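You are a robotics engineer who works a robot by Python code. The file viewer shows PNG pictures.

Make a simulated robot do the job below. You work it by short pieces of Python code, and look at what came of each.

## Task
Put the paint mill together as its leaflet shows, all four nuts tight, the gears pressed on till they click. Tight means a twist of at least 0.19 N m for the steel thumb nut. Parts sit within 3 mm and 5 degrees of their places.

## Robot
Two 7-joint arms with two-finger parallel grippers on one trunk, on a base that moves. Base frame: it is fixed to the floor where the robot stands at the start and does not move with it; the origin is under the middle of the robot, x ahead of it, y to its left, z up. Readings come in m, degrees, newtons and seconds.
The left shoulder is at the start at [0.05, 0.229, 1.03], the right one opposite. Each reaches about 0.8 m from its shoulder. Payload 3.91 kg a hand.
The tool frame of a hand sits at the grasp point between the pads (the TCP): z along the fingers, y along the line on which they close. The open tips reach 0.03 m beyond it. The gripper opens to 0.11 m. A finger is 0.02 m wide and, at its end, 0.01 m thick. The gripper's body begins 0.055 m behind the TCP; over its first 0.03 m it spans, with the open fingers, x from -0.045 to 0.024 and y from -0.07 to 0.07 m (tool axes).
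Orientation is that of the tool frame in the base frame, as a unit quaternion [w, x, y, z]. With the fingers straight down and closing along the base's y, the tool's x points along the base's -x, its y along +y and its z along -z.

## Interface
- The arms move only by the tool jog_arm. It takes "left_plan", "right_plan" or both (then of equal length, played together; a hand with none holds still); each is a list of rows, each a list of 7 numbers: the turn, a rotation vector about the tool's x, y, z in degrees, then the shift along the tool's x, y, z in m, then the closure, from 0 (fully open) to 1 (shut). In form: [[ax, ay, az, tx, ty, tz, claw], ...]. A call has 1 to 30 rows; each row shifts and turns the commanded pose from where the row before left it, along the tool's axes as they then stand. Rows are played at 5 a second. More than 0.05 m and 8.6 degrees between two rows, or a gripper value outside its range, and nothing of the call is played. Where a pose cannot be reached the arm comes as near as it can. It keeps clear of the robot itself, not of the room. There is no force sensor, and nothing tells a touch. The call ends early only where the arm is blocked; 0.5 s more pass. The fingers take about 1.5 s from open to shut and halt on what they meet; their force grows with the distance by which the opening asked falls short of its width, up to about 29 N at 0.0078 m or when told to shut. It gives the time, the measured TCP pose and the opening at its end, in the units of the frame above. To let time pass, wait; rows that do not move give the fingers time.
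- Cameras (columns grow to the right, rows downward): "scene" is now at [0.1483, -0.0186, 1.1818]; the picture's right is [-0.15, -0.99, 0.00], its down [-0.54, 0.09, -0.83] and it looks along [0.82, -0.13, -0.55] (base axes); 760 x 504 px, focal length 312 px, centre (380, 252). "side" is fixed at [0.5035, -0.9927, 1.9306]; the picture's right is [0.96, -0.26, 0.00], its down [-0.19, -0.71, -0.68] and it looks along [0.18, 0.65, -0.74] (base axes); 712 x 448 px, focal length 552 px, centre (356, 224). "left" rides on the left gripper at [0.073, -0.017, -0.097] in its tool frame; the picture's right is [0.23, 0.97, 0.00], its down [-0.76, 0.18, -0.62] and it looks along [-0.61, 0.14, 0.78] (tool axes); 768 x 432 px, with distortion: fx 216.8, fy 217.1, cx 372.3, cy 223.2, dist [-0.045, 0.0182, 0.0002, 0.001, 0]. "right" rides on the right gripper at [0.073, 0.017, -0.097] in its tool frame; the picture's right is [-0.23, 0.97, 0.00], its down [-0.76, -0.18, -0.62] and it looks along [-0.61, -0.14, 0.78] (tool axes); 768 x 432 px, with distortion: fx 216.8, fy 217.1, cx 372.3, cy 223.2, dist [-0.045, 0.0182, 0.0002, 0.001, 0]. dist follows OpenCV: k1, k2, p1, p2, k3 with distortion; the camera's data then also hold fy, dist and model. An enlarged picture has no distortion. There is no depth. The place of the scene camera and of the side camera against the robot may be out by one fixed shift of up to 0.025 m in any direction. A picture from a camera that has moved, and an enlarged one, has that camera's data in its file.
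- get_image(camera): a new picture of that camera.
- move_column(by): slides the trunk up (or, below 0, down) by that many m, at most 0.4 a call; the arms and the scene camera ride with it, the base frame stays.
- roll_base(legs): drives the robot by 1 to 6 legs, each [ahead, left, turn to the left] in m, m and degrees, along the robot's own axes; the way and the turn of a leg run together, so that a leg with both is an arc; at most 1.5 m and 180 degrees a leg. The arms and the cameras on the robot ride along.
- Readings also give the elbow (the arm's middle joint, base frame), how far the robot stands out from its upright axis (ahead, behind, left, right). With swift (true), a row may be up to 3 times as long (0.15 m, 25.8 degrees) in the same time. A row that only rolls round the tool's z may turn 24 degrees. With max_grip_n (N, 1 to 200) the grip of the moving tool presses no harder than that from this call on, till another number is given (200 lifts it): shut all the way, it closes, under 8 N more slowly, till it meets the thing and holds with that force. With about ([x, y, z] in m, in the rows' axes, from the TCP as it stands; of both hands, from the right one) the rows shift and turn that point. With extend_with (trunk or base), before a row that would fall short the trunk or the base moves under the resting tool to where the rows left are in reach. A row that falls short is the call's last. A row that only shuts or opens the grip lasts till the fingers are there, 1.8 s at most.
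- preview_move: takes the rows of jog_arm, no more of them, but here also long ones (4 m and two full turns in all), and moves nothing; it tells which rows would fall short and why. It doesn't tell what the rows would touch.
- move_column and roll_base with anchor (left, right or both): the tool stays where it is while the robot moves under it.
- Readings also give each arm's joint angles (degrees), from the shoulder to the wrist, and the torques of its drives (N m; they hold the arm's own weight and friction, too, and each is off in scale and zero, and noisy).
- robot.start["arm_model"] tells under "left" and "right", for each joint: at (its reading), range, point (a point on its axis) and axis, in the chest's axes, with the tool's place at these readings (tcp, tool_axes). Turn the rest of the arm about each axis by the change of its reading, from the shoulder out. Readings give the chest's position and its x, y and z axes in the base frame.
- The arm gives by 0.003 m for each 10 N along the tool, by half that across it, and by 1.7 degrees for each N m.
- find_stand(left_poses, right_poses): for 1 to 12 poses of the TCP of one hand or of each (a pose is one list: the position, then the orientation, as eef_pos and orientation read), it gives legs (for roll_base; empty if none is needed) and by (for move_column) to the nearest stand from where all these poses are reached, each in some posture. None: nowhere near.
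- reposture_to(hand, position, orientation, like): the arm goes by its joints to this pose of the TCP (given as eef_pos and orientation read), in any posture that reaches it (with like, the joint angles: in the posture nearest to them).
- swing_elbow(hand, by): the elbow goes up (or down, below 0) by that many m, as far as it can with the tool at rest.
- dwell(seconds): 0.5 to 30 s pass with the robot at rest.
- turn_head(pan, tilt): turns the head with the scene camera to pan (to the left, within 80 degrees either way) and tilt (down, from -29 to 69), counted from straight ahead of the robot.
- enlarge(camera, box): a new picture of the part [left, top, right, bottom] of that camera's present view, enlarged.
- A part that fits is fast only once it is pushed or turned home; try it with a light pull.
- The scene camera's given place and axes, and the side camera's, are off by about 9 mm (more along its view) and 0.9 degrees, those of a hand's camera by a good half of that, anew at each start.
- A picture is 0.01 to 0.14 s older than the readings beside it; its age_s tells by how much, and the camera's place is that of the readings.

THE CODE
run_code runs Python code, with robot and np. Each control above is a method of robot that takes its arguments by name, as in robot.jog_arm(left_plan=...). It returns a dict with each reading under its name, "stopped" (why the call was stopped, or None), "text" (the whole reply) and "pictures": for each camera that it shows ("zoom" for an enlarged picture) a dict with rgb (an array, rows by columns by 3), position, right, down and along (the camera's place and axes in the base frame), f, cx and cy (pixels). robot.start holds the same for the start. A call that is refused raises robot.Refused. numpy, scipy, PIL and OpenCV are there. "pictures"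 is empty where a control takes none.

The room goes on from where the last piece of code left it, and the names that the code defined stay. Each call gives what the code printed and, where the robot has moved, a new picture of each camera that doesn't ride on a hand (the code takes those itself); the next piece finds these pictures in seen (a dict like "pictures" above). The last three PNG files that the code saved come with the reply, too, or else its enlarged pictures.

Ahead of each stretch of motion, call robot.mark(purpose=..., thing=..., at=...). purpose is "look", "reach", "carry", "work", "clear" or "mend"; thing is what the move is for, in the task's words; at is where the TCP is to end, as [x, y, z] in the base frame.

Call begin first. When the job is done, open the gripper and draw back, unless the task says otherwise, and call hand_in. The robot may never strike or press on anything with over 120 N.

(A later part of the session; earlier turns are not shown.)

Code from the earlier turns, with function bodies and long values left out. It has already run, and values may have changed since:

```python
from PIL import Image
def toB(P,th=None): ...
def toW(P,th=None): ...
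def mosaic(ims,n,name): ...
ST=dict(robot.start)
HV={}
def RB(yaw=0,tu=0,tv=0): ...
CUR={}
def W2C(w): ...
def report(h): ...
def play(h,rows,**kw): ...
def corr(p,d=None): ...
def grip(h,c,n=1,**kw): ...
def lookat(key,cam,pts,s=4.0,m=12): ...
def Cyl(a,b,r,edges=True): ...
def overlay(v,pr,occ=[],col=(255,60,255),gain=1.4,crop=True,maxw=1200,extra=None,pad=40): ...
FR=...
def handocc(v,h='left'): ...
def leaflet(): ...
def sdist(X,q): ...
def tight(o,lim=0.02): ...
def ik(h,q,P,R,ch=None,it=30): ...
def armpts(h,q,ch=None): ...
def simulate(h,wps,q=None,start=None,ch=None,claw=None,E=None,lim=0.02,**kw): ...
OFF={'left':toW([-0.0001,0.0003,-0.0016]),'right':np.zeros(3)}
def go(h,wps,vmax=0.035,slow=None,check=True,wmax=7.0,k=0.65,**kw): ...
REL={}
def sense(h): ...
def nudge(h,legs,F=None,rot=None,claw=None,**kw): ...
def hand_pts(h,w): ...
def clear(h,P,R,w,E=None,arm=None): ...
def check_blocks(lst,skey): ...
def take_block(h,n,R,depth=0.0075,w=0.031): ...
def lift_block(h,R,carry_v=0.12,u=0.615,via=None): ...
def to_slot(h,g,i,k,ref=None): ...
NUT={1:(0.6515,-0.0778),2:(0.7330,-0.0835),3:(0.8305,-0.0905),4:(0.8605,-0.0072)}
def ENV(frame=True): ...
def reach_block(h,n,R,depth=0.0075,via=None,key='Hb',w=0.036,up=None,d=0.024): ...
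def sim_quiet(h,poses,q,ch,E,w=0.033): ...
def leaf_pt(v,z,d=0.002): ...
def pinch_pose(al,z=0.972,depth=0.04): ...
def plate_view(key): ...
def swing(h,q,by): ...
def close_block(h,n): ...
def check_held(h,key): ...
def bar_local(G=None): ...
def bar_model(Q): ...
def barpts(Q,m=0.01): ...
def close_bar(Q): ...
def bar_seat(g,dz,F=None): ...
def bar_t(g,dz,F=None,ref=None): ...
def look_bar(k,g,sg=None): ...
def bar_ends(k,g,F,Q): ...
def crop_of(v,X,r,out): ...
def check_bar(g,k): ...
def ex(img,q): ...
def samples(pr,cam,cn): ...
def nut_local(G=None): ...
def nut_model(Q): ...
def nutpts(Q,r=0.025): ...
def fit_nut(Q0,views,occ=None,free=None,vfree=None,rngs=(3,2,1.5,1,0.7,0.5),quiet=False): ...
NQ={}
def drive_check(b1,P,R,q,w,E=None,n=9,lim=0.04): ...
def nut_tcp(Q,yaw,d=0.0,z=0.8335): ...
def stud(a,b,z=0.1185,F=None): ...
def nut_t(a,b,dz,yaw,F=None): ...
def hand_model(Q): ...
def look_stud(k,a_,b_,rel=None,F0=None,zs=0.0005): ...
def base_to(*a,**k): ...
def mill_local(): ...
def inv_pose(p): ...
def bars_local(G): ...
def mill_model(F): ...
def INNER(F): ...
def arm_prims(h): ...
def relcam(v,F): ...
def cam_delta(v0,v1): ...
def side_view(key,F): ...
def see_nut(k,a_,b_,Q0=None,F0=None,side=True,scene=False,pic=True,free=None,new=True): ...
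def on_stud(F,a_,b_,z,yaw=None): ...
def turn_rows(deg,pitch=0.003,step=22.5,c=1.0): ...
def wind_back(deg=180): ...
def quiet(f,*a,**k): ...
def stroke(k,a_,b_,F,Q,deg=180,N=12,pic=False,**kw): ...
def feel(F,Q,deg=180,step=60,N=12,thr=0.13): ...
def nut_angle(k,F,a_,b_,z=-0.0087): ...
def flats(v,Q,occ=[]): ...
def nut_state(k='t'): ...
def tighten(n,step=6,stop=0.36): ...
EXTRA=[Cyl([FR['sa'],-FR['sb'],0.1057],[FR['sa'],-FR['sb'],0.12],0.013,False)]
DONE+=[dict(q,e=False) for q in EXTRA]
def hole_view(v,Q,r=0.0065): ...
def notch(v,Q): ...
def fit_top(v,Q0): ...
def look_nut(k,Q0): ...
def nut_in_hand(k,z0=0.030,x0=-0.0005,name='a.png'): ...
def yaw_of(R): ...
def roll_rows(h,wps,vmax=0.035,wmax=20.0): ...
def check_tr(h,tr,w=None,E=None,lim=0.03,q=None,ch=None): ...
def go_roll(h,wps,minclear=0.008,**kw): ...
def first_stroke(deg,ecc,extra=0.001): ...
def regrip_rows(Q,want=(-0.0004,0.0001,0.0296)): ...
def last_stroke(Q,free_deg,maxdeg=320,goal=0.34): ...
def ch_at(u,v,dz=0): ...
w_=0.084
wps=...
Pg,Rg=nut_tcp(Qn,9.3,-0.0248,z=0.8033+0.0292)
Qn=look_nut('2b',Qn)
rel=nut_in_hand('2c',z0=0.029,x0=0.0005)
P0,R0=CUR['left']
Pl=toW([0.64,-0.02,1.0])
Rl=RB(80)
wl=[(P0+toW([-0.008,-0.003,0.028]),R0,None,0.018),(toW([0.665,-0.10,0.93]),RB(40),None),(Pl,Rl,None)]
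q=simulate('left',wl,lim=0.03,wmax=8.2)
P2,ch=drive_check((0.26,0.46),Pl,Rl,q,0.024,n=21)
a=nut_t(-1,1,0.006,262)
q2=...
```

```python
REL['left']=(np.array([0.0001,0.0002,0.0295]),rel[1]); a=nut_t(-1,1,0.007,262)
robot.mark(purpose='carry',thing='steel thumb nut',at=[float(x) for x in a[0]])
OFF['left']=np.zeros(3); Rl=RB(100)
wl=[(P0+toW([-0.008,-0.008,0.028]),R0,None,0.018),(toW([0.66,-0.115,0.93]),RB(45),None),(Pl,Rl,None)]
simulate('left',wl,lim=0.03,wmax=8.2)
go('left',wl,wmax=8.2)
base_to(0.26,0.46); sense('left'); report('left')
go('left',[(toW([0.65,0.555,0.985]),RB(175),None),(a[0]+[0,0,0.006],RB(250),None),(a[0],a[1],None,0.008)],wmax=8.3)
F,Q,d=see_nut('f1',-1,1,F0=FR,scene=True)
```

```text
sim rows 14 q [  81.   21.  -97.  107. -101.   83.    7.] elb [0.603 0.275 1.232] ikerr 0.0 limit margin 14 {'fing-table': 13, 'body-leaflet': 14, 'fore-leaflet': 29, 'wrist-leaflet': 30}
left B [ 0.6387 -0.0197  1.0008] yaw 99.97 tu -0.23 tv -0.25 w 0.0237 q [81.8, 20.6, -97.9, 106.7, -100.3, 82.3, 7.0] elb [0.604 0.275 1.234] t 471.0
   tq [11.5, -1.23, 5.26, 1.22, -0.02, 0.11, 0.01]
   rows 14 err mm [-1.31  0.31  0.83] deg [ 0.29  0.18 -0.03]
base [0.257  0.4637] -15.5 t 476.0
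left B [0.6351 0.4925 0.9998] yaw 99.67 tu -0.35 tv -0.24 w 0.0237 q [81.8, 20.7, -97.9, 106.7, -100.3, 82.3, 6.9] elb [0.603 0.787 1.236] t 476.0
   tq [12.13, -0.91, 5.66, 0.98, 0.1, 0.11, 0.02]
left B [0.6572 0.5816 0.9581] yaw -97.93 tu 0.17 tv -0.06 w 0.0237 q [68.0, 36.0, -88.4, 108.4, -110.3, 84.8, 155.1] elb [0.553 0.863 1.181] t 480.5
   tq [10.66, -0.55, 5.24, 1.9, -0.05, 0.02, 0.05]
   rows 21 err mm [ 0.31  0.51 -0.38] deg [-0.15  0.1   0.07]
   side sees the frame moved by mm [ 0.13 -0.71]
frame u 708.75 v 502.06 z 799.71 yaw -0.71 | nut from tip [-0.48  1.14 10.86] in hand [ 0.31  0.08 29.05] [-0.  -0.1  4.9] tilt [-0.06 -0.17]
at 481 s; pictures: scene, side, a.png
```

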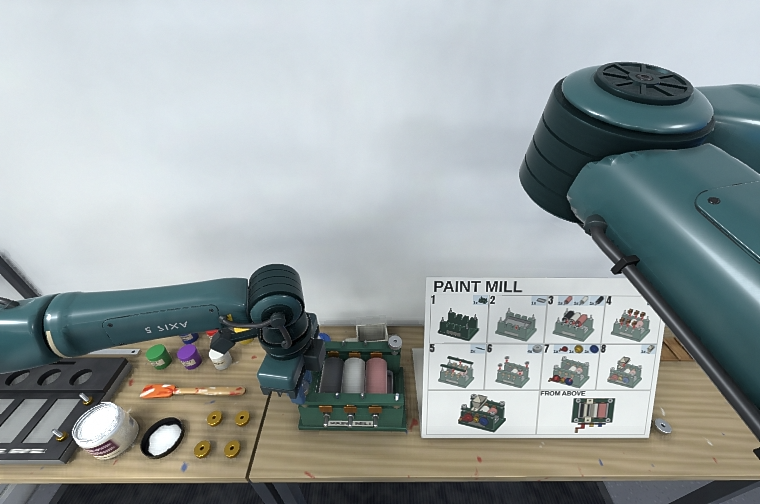

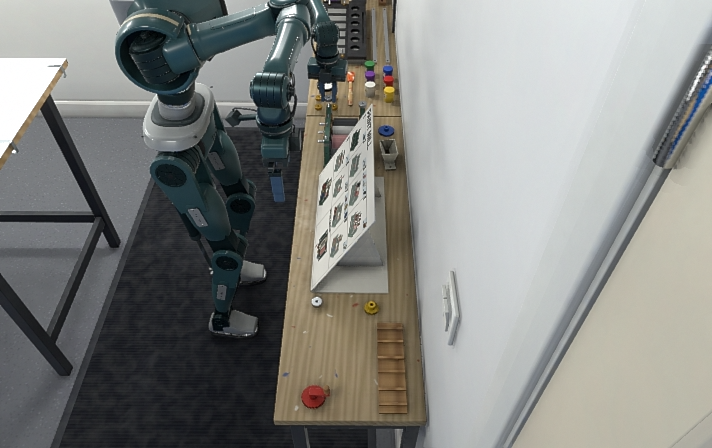

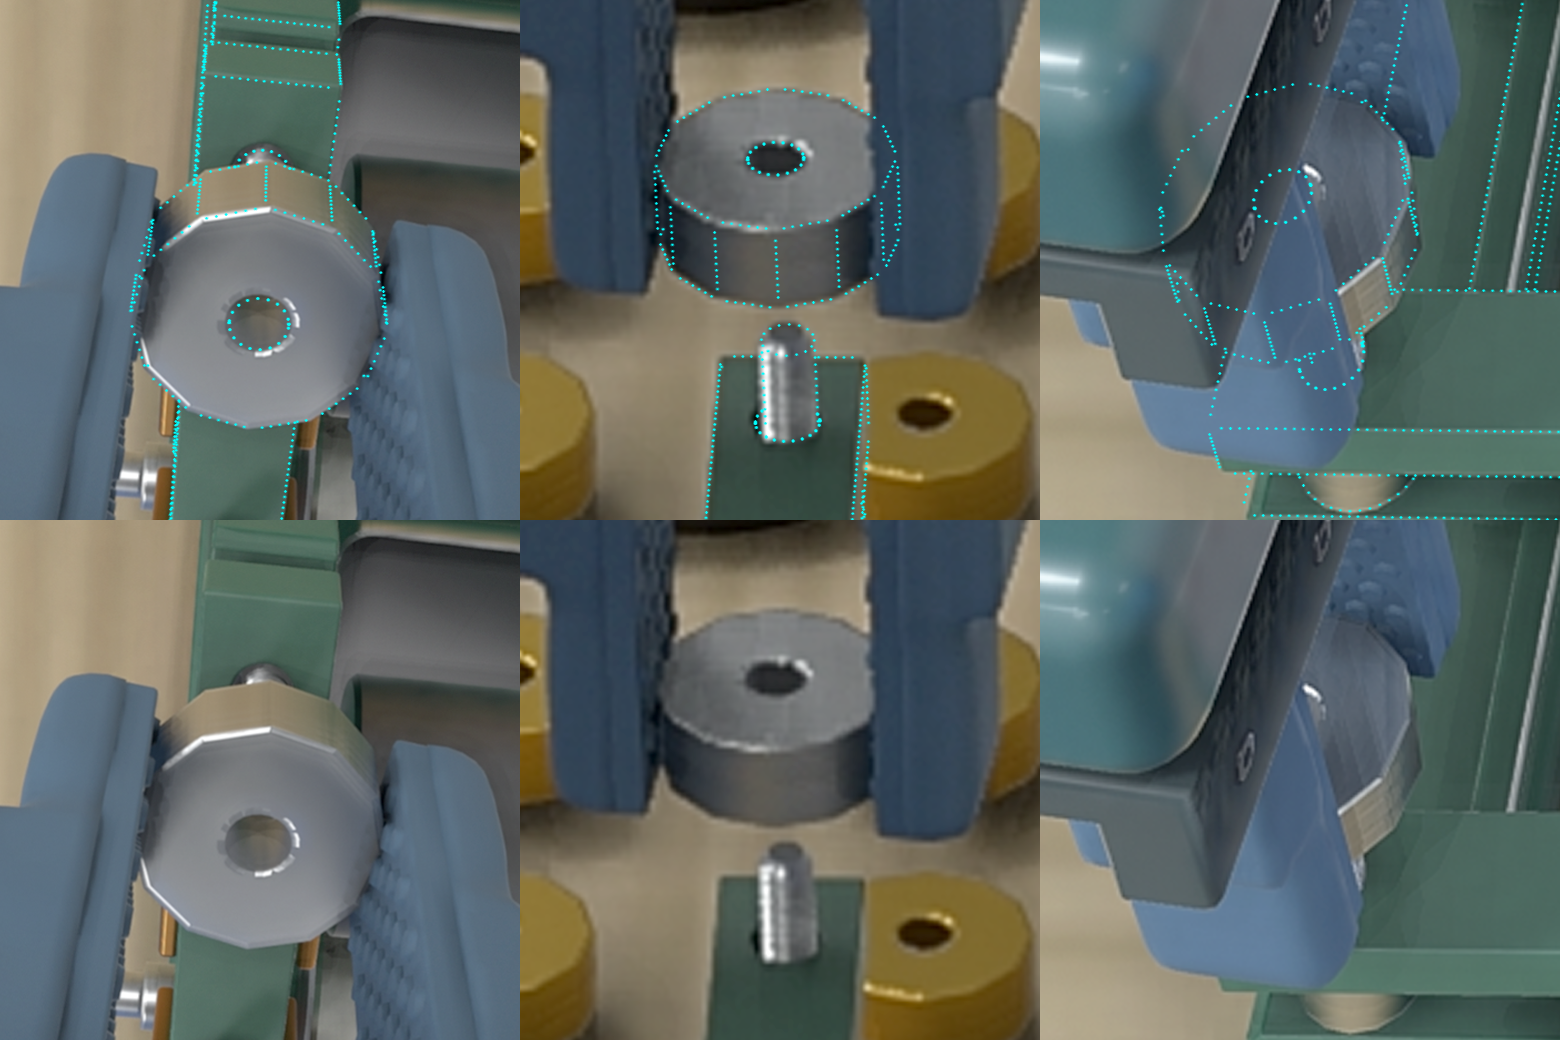

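```python
REL['left']=(np.array([0.0003,0.0001,0.0291]),rel[1])
nudge('left',[((0.0002,-0.0005,-0.0052),3)],F=F)
F,Q,d=see_nut('f2',-1,1,F0=F,scene=True)
if np.hypot(d[0]-0.0001,d[1]-0.0003)<0.0008:
    nudge('left',[((-(d[0]-0.0001)*0.4,-(d[1]-0.0003)*0.4,-0.004),3),((0,0,-0.0042-d[2]+0.004),3)],F=F)
    F,Q,d=see_nut('f3',-1,1,F0=F,scene=True)
```

```text
left B [0.6568 0.5807 0.9535] yaw -98.16 tu 0.21 tv -0.01 w 0.0237 q [67.5, 35.7, -88.7, 107.9, -110.9, 84.3, 154.8] elb [0.55  0.86  1.178] t 481.4
   tq [11.18, 0.33, 5.21, 1.93, -0.06, -0.06, -0.05]
   asked [ 0.2 -0.5 -5.2] joints say [ 0.08 -1.06 -5.24]
   side sees the frame moved by mm [ 0.14 -0.75]
frame u 708.53 v 501.80 z 800.51 yaw -0.73 | nut from tip [-0.62  0.39  5.39] in hand [ 0.28  0.08 29.13] [ 0.  -0.1  6.5] tilt [-0.01 -0.21]
left B [0.6579 0.5811 0.9434] yaw -98.11 tu 0.20 tv -0.02 w 0.0238 q [66.6, 35.5, -89.2, 106.9, -111.9, 83.3, 154.5] elb [0.552 0.859 1.175] t 483.0
   tq [10.88, -0.57, 4.82, 2.22, 0.09, 0.27, 0.06]
   asked [ 0.29 -0.04 -9.59] joints say [ 1.01  0.67 -9.72]
   side sees the frame moved by mm [ 0.14 -0.68]
frame u 709.08 v 502.28 z 800.36 yaw -0.72 | nut from tip [-0.04  0.21 -4.93] in hand [ 0.13  0.1  29.45] [-0.  -0.2  7.6] tilt [-0.02 -0.2 ]
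at 483 s; pictures: scene, side, a.png
```

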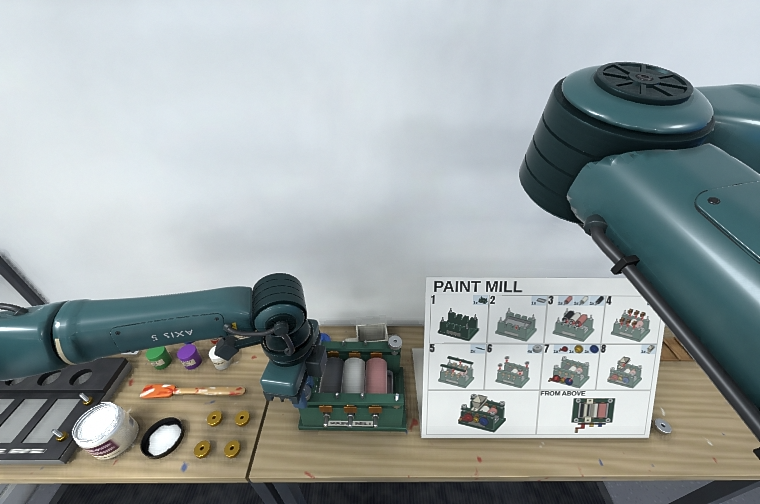

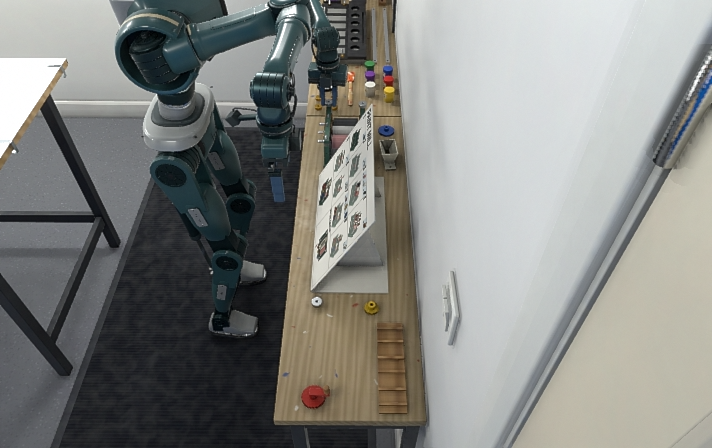

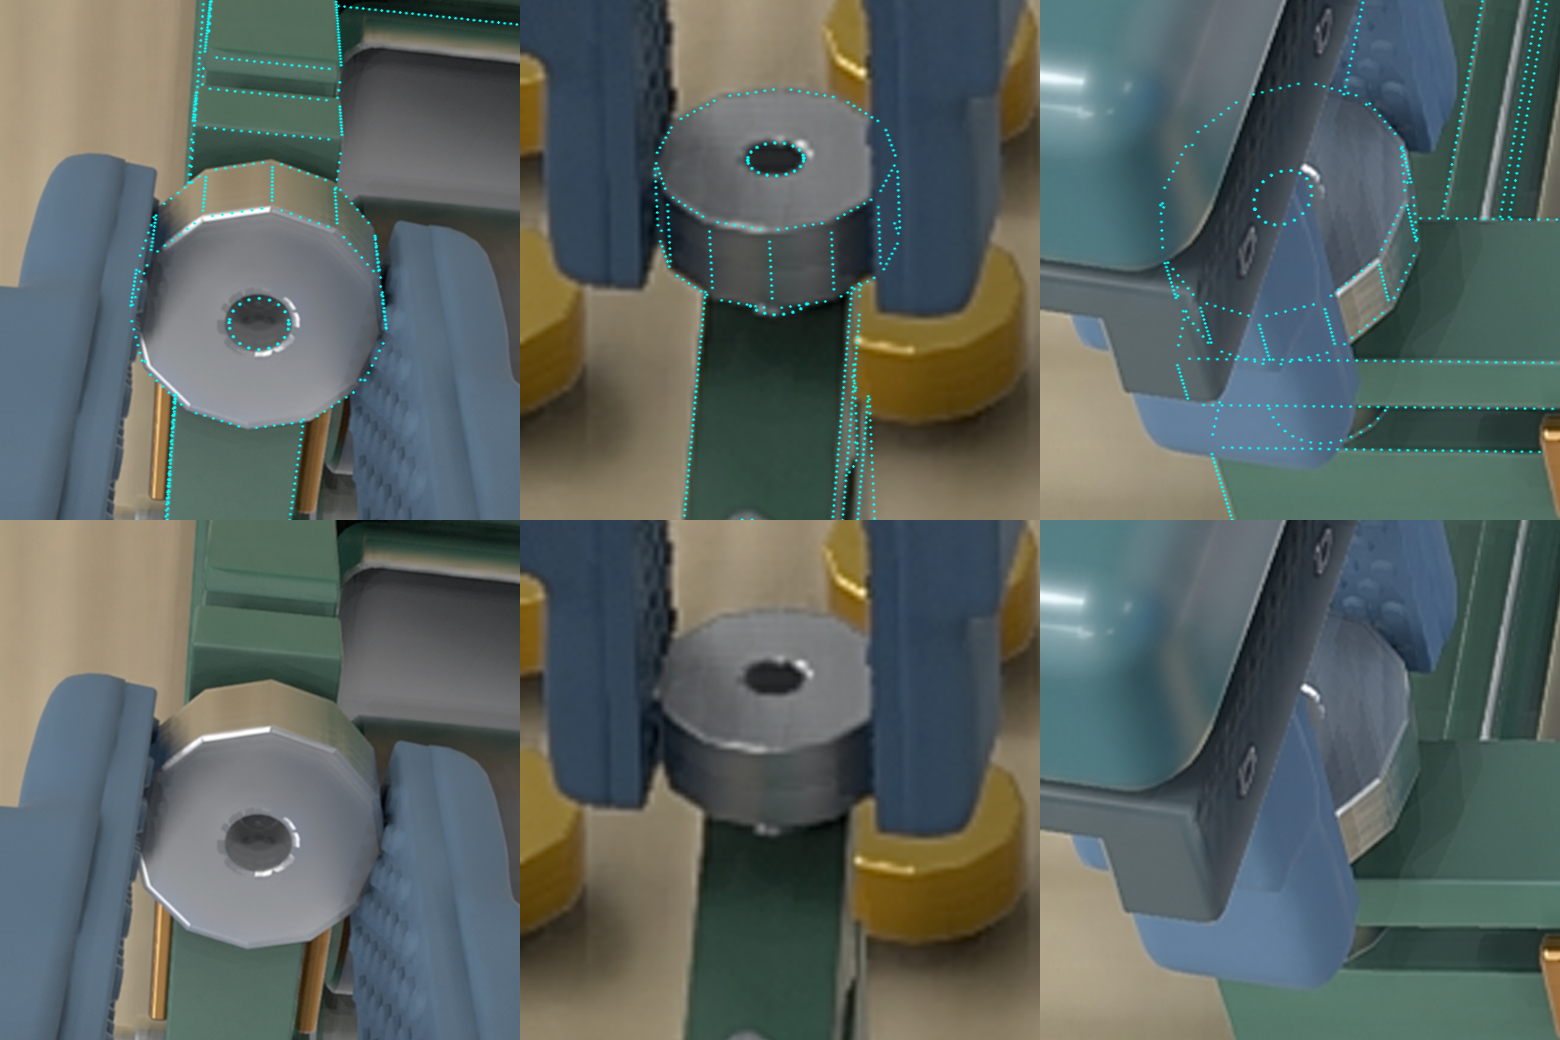

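```python
robot.mark(purpose='work',thing='steel thumb nut',at=[float(x) for x in CUR['left'][0]-[0,0,0.004]])
LOG=[(0,d[2])]
r=first_stroke(315,[0.0006,0.0,0.029],extra=0.0008)
wind_back(315)
F,Q,d=see_nut('f4',-1,1,F0=F,Q0=on_stud(F,-1,1,-0.0056),scene=True); LOG.append((315,d[2]))
```

```text
every row is in reach
left B [0.6583 0.5813 0.9426] yaw -53.10 tu 0.14 tv 0.23 w 0.0233 q [87.7, 31.6, -115.1, 106.9, -100.4, 65.4, -155.1] elb [0.583 0.843 1.26 ] t 486.4
   tq [10.88, -1.24, 4.32, 2.43, 0.96, 0.17, -0.03]
left B [0.6578 0.5815 0.9415] yaw -97.54 tu 0.11 tv 0.07 w 0.0336 q [66.0, 35.4, -88.7, 106.8, -112.4, 83.6, 154.8] elb [0.55  0.857 1.171] t 490.1
   tq [10.93, -0.61, 4.92, 2.23, -0.06, -0.03, 0.04]
   side sees the frame moved by mm [ 0.14 -0.71]
frame u 708.89 v 502.56 z 799.87 yaw -0.65 | nut from tip [-0.02  0.08 -5.7 ] in hand [-0.23 -0.06 28.84] [-0.   0.  -1.4] tilt [ 0.07 -0.11]
at 490 s; pictures: scene, side, a.png
```

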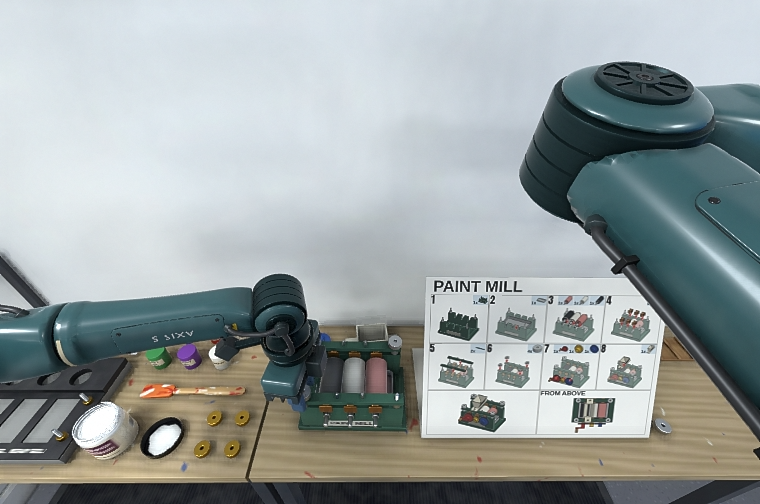

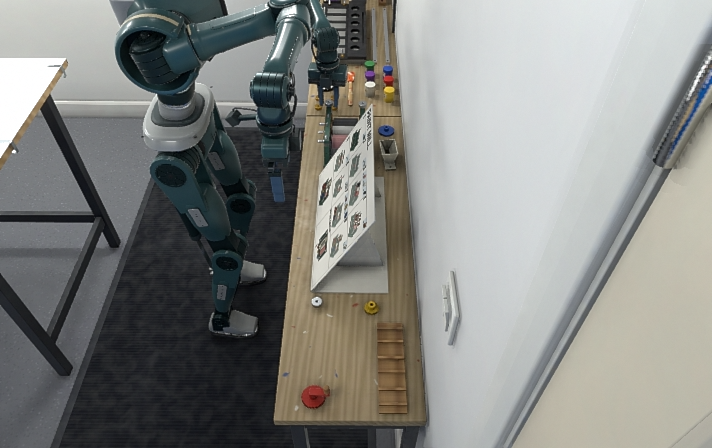

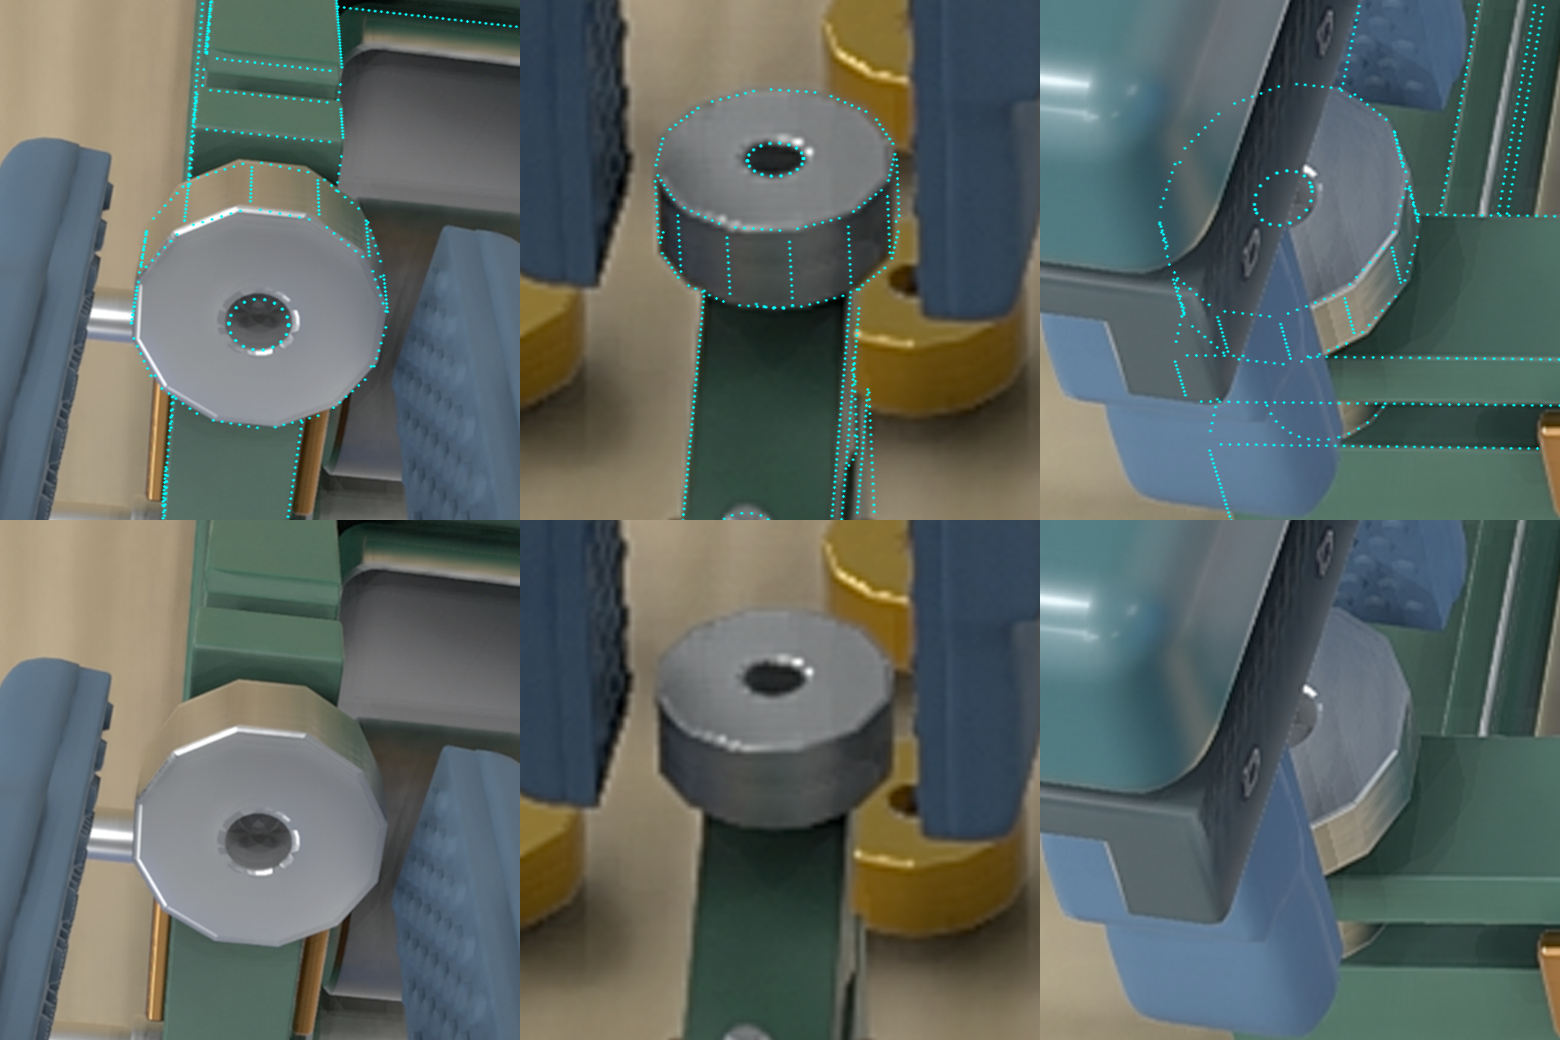

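```python
for i in range(3):
    F,Q,d=stroke('fx',-1,1,F,Q,deg=315,N=14,pic=(i==2),scene=True)
    if d is None: break
    LOG.append((LOG[-1][0]+315,d[2]))
    if LOG[-2][1]-LOG[-1][1]<0.0005: break
print([(a,round(float(b)*1000,2)) for a,b in LOG])
```

```text
turned 315: q7 -155.0 tq [10.89, -1.52, 4.21, 2.2, 0.65, -0.12, -0.01] w 0.0235
   side sees the frame moved by mm [ 0.15 -0.7 ]
frame u 709.28 v 501.63 z 799.16 yaw -0.54 | nut from tip [-0.15  0.28 -6.68] in hand [-0.54  0.64 29.09] [ 0.  -0.   5.7] tilt [ 0.16 -0.11]
turned 315: q7 -155.1 tq [11.95, -0.36, 5.37, 1.23, 0.06, -0.15, 0.04] w 0.0237
   side sees the frame moved by mm [ 0.15 -0.7 ]
frame u 708.75 v 502.13 z 799.45 yaw -0.56 | nut from tip [ 0.03  0.07 -7.57] in hand [-0.37  0.35 28.16] [-0.  -0.  -1.4] tilt [ 0.09 -0.13]
turned 315: q7 -155.1 tq [10.46, -1.31, 3.69, 2.13, 0.7, -0.04, 0.01] w 0.0233
   side sees the frame moved by mm [ 0.16 -0.7 ]
frame u 708.88 v 501.89 z 799.56 yaw -0.56 | nut from tip [-0.16  0.28 -8.43] in hand [-0.34  0.09 29.3 ] [-0.1 -0.   5.2] tilt [ 0.14 -0.03]
[(0, -4.93), (315, -5.7), (630, -6.68), (945, -7.57), (1260, -8.43)]
at 514 s; pictures: scene, side, a.png
```

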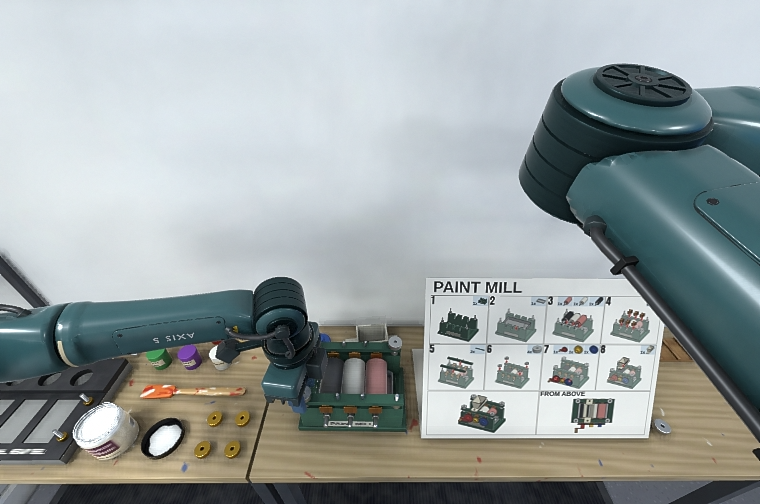

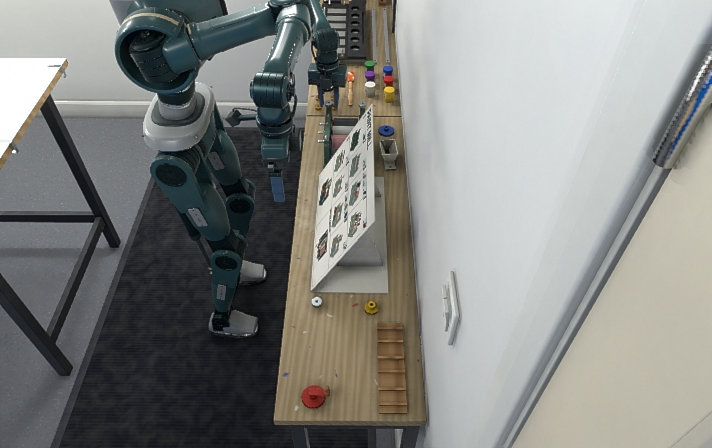

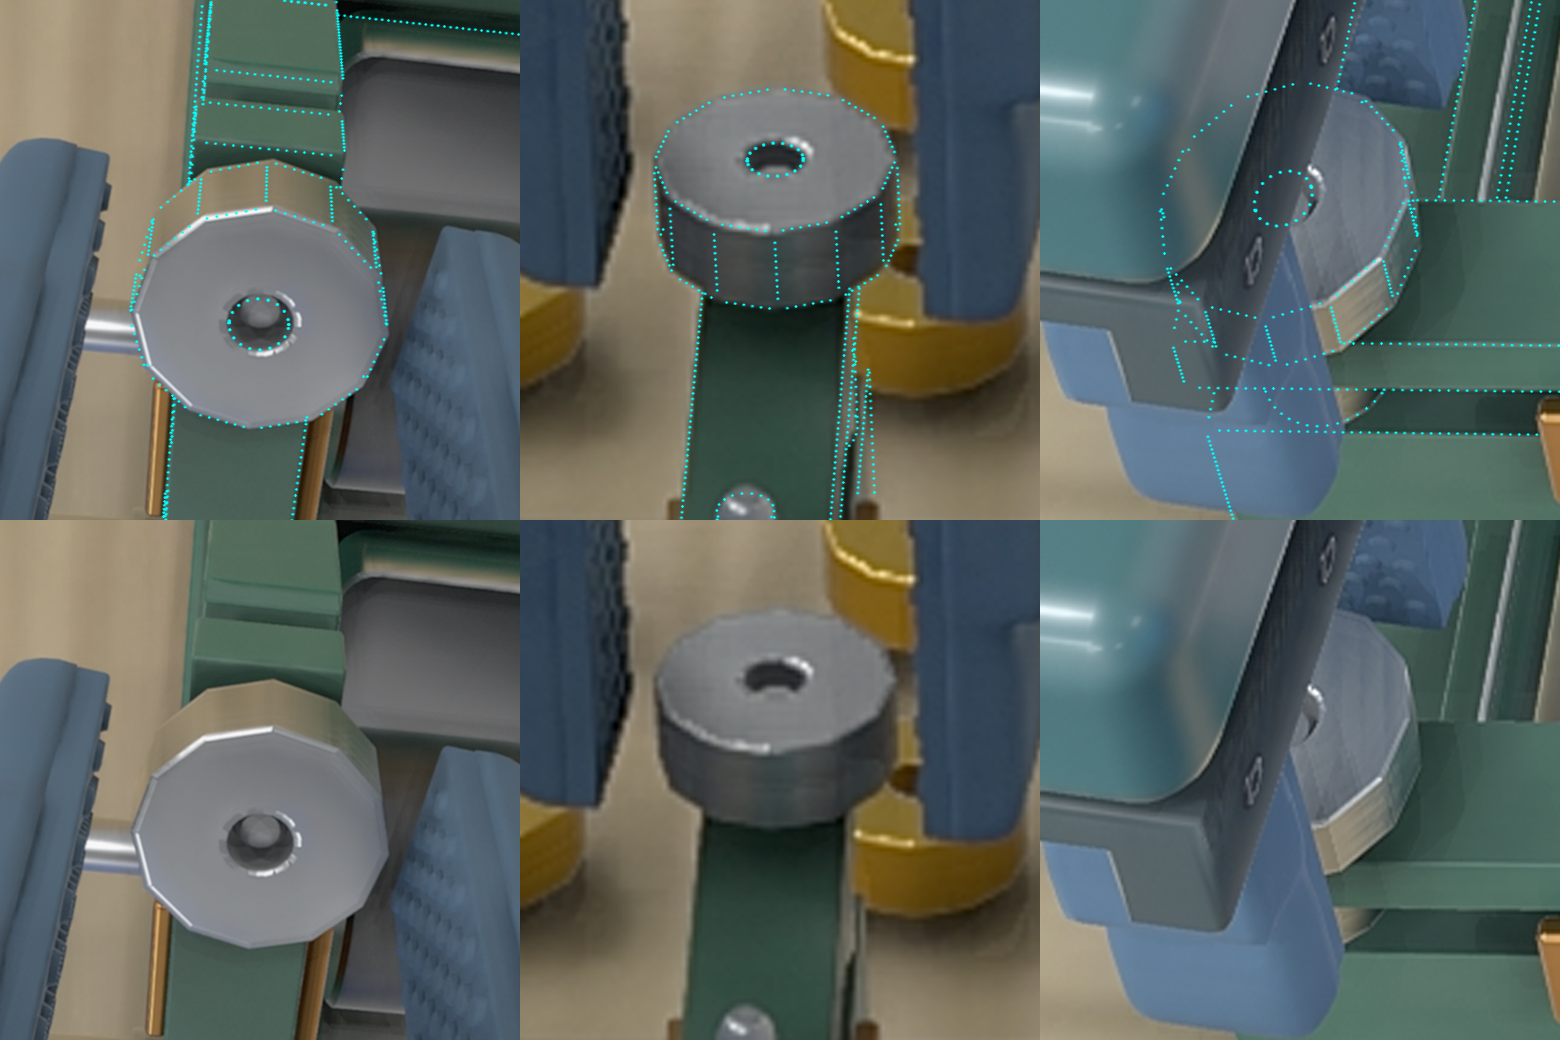

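```python
def last_stroke(Q,free_deg,maxdeg=325,goal=0.35):
    quiet(play,'left',regrip_rows(Q)+(turn_rows(free_deg,0.001) if free_deg else []),max_grip_n=200); done=free_deg
    while True:
        tq=ST['left_joint torques']; t=-tq[6]; s=''
        if t>0.1: s='nut %.1f lag %.1f'%nut_state()
        print(f"   {done:.0f}: q7 {ST['left_joint angles'][6]} tq7 {tq[6]} w {ST['left_gripper_width']} {s} tq {tq[:6]}")
        if t>=goal: return done,True
        if ST['left_gripper_width']>0.0243 and done>0: print('slipping'); return done,False
        step=21 if t<0.11 else max(4,min(14,(goal+0.04-t)/0.017))
        if done+step>maxdeg or ST['left_joint angles'][6]-step<-170: return done,False
        quiet(play,'left',turn_rows(step,0.001)); done+=step
done,ok=last_stroke(Q,180)
Image.fromarray(HV['Hzt']['rgb']).save('a.png')
```

```text
180: q7 -21.7 tq7 -0.05 w 0.0231  tq [12.42, -2.21, 6.16, 1.7, -0.1, -0.74]
   201: q7 -41.7 tq7 -0.27 w 0.0231 nut -4.7 lag -6.3 tq [11.27, -1.44, 5.34, 1.52, -0.06, -0.27]
   208: q7 -48.6 tq7 -0.4 w 0.0231 nut -11.3 lag -6.0 tq [11.65, -2.23, 5.3, 2.03, -0.09, -0.54]
at 518 s; pictures: scene, side, a.png
```

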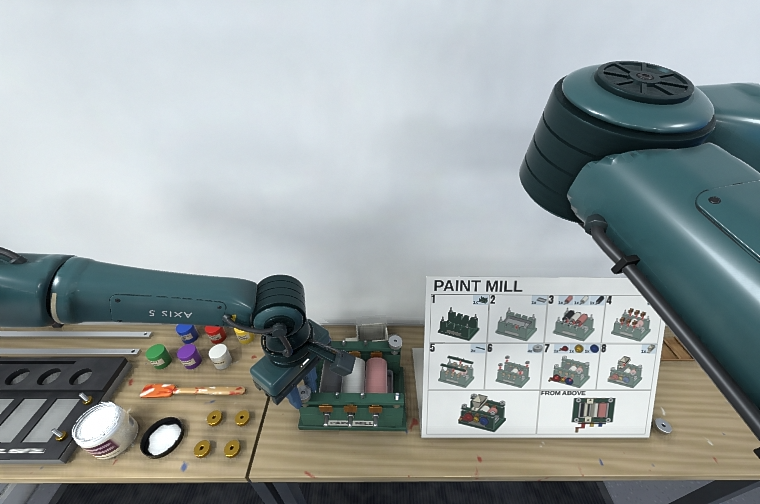

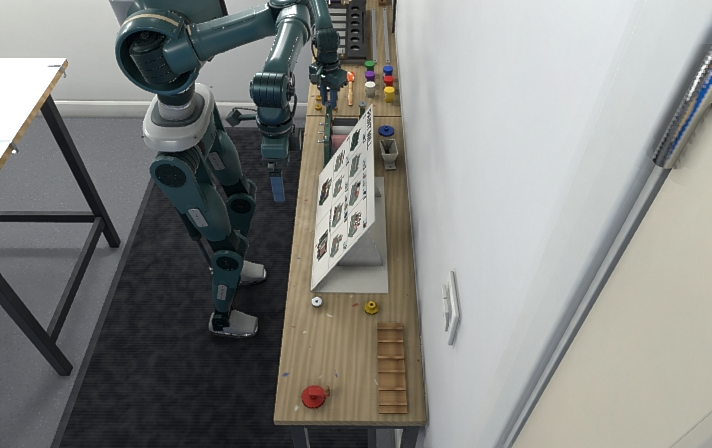

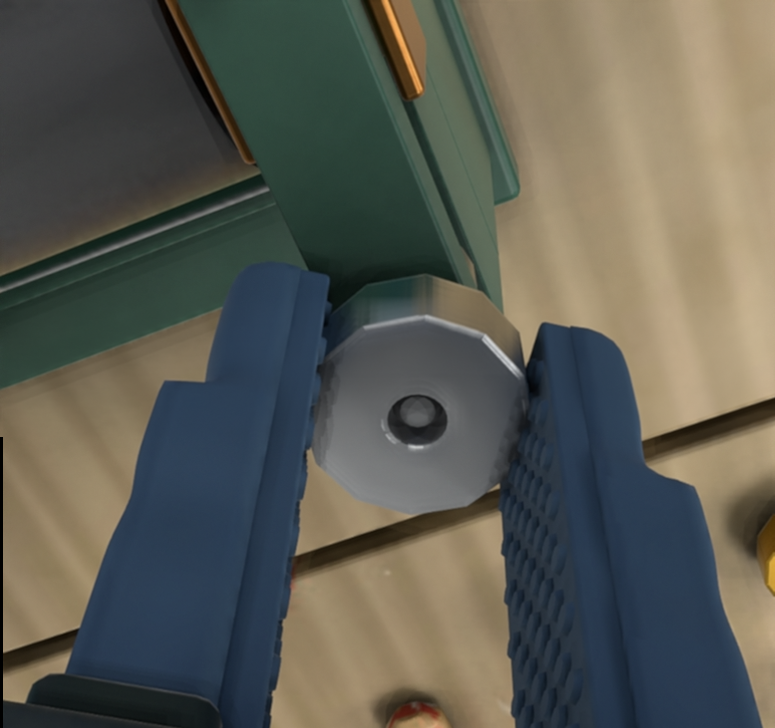

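```python
EXTRA.append(Cyl([-FR['sa'],FR['sb'],0.1057],[-FR['sa'],FR['sb'],0.12],0.013,False)); DONE.append(EXTRA[-1])
P0,R0=CUR['left']
wa=[(P0+toW([0,0,0.02]),R0,None,0.012),(toW([0.63,0.47,0.985]),RB(57),None)]
q=simulate('left',wa,claw=W2C(0.035),lim=0.03)
P2,ch=drive_check((0.26,-0.08),wa[-1][0],RB(57),q,0.035,n=21)
for yaw,dd in((57.5,0),(102.5,0),(57.5,-0.008),(12.5,-0.012)):
    Pg,Rg=nut_tcp(NQ[1],yaw,dd); print(yaw,dd,toB(Pg))
    simulate('left',[(Pg+toW([-0.012,-0.004,0.06]),Rg,W2C(0.035+2*abs(dd))),(Pg+[0,0,0.026],Rg,None),(Pg,Rg,None,0.01)],q=q,start=(P2,RB(57)),ch=ch,claw=W2C(0.035),lim=0.03)
```

```text
sim rows 7 q [  85.   16. -104.  104.  -99.   76.  -33.] elb [0.611 0.761 1.249] ikerr 0.0 limit margin 35 {'fing-frame': 4}
drive ends [ 0.633  -0.0737  0.985 ] {'fing-frame': 39}
57.5 0 [ 0.65   -0.0773  0.8335]
sim rows 8 q [  70.    9. -113.   83. -109.   63.  -40.] elb [0.599 0.183 1.165] ikerr 0.0 limit margin 32 {'fing-nuts': 4, 'fing-table': 5, 'body-leaflet': 6, 'fing-leaflet': 12}
102.5 0 [ 0.6503 -0.0774  0.8335]
sim rows 12 q [  68.   10. -110.   83. -111.   65.    4.] elb [0.594 0.186 1.156] ikerr 0.0 limit margin 33 {'body-leaflet': 0, 'fing-nuts': 4, 'fing-table': 5, 'fing-leaflet': 16}
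57.5 -0.008 [ 0.6567 -0.0816  0.8335]
sim rows 8 q [  70.    8. -113.   81. -108.   63.  -41.] elb [0.599 0.177 1.165] ikerr 0.0 limit margin 31 {'body-leaflet': 5, 'fing-nuts': 5, 'fing-table': 5, 'fing-leaflet': 12}
12.5 -0.012 [ 0.6524 -0.0888  0.8335]
sim rows 11 q [  71.    6. -115.   81. -106.   61.  -84.] elb [0.602 0.168 1.172] ikerr 0.0 limit margin 29 {'fing-leaflet': 0, 'fing-nuts': 5, 'fing-table': 5, 'body-leaflet': 13}
at 518 s; pictures: none, as the robot has not moved
```

```python
dd=0.006; Pg,Rg=nut_tcp(NQ[1],57.5,dd); w_=0.045
wn=[(Pg+toW([-0.008,-0.004,0.06]),Rg,W2C(w_)),(Pg+[0,0,0.026],Rg,None,0.018)]
simulate('left',wn+[(Pg,Rg,None,0.01)],q=q,start=(P2,RB(57)),ch=ch,claw=W2C(0.035),lim=0.03)
robot.mark(purpose='clear',thing='steel thumb nut',at=[float(x) for x in wa[-1][0]])
quiet(grip,'left',W2C(0.035)); OFF['left']=np.zeros(3); P0,R0=CUR['left']
go('left',[(P0+toW([0,0,0.022]),R0,None,0.012),(toW([0.63,0.47,0.985]),RB(57),None)])
robot.mark(purpose='reach',thing='steel thumb nut',at=[float(x) for x in Pg])
base_to(0.26,-0.08); sense('left'); report('left')
go('left',wn)
Qn=look_nut('1',NQ[1])
```

```text
sim rows 9 q [  70.   10. -113.   85. -110.   63.  -39.] elb [0.598 0.187 1.166] ikerr 0.0 limit margin 33 {'fing-nuts': 3, 'body-leaflet': 5, 'fing-table': 5, 'fing-leaflet': 10}
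left B [0.6306 0.4725 0.9842] yaw 57.03 tu -0.24 tv -0.16 w 0.0355 q [84.6, 16.0, -103.5, 104.0, -98.8, 77.0, -33.4] elb [0.608 0.762 1.245] t 520.2
   tq [12.25, -1.02, 5.57, 1.62, -0.02, -0.09, 0.01]
   rows 7 err mm [ 0.65  2.46 -0.78] deg [0.27 0.09 0.03]
base [ 0.2626 -0.0785] -16.0 t 525.3
left B [ 0.6334 -0.0742  0.9838] yaw 56.79 tu -0.20 tv -0.04 w 0.0355 q [84.6, 16.0, -103.5, 104.1, -98.8, 76.9, -33.4] elb [0.613 0.219 1.242] t 525.3
   tq [12.04, -1.0, 5.46, 1.07, 0.05, 0.06, 0.06]
left B [ 0.6442 -0.0744  0.8574] yaw 57.37 tu -0.15 tv -0.12 w 0.0443 q [71.8, 11.5, -111.1, 88.8, -108.9, 66.2, -37.9] elb [0.597 0.194 1.176] t 526.9
   tq [11.77, -1.18, 4.83, 1.62, -0.05, 0.01, 0.11]
   rows 6 err mm [-0.67 -0.31 -2.1 ] deg [ 0.18  0.07 -0.13]
u 650.13±0.17  v -76.89±0.30  z 803.33±0.67 | n [191] med mm 0.066
u 650.14±0.17  v -76.87±0.30  z 803.29±0.67 | n [190] med mm 0.059
flats 4.8 notch (-17.8, 0.15) in hand [-1.06 -6.48 54.09]
at 527 s; pictures: scene, side, a.png
```

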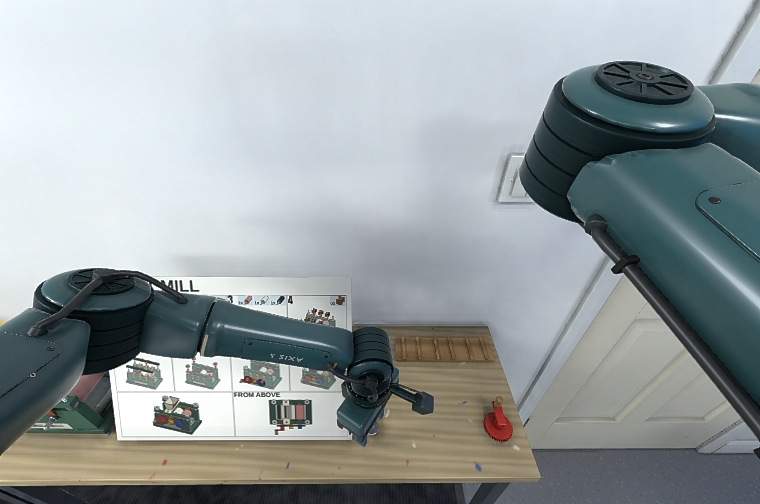

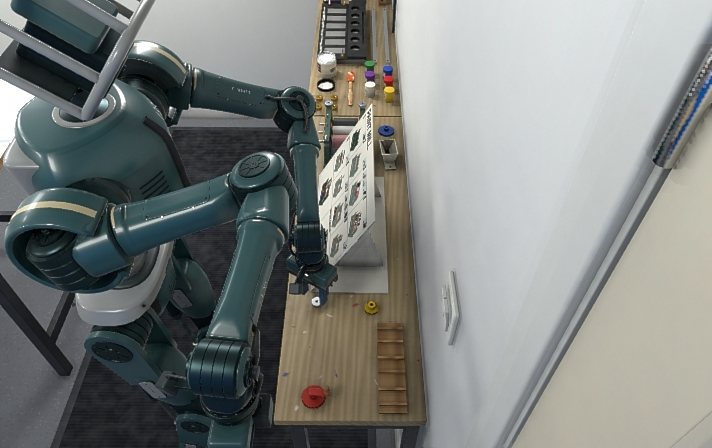

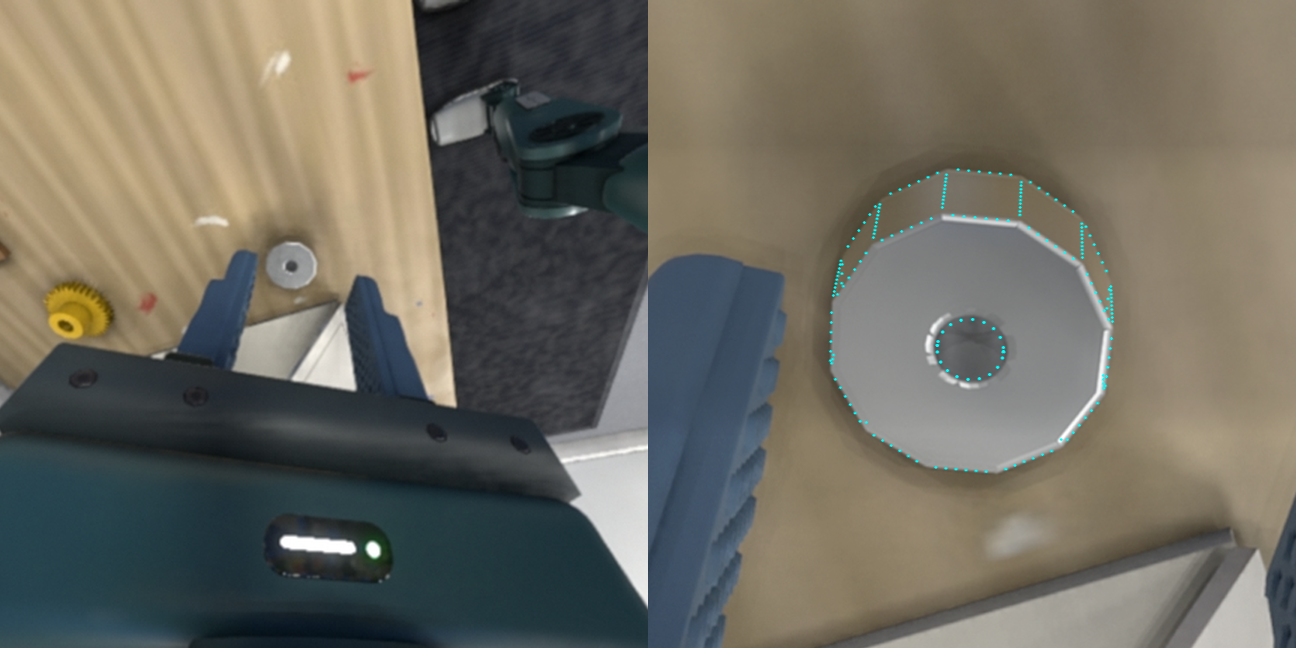

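```python
for dd_ in(0.004,0.006,0.009,0.012):
    Pg,Rg=nut_tcp(Qn,57.5,dd_,z=0.8033+0.0298); print(dd_,tight(clear('left',Pg,Rg,0.033+2*dd_,ENV(),armpts('left',ST['left_joint angles'])),0.02))
X=hand_pts('left',0.045)['body']; Pg,Rg=nut_tcp(Qn,57.5,0.006,z=0.8033+0.0298); Xw=X@Rg.T+Pg; D=np.min([sdist(Xw,q_) for q_ in leaflet()],0); print(X[np.argsort(D)[:4]],np.sort(D)[:4])
RG=[toW([0.657+a_,-0.316+b_,z_]) for a_ in(-.035,.065) for b_ in(-.035,.035) for z_ in(.8,.86)]
lookat('Srg','scene',RG,6,m=3); lookat('Drg','side',RG,6,m=3)
lookat('Hl2','left',[toW([u_,v_,z_]) for u_ in(0.62,0.72) for v_ in(-0.06,-0.02) for z_ in(0.8,0.86)],4); v=corr(HV['Hl2'])
overlay(v,[dict(q_,e=True) for q_ in leaflet()[:2]],handocc(v),maxw=900,crop=False).save('b.png')
mosaic([Image.fromarray(HV['Srg']['rgb']),Image.fromarray(HV['Drg']['rgb'])],2,'a.png')
```

```text
0.004 {'fing-nuts': 3, 'body-leaflet': 4, 'fing-table': 5, 'fing-leaflet': 9}
0.006 {'fing-nuts': 3, 'body-leaflet': 4, 'fing-table': 5, 'fing-leaflet': 10}
0.009 {'fing-nuts': 3, 'fing-table': 5, 'body-leaflet': 6, 'fing-leaflet': 9}
0.012 {'fing-nuts': 4, 'fing-table': 5, 'body-leaflet': 8, 'fing-leaflet': 11}
[[-0.045  -0.017  -0.068 ]
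 [-0.045  -0.017  -0.0792]
 [-0.045  -0.0057 -0.068 ]
 [-0.045  -0.017  -0.0905]] [0.0044 0.0095 0.0118 0.0149]
at 527 s; pictures: b.png, a.png
```

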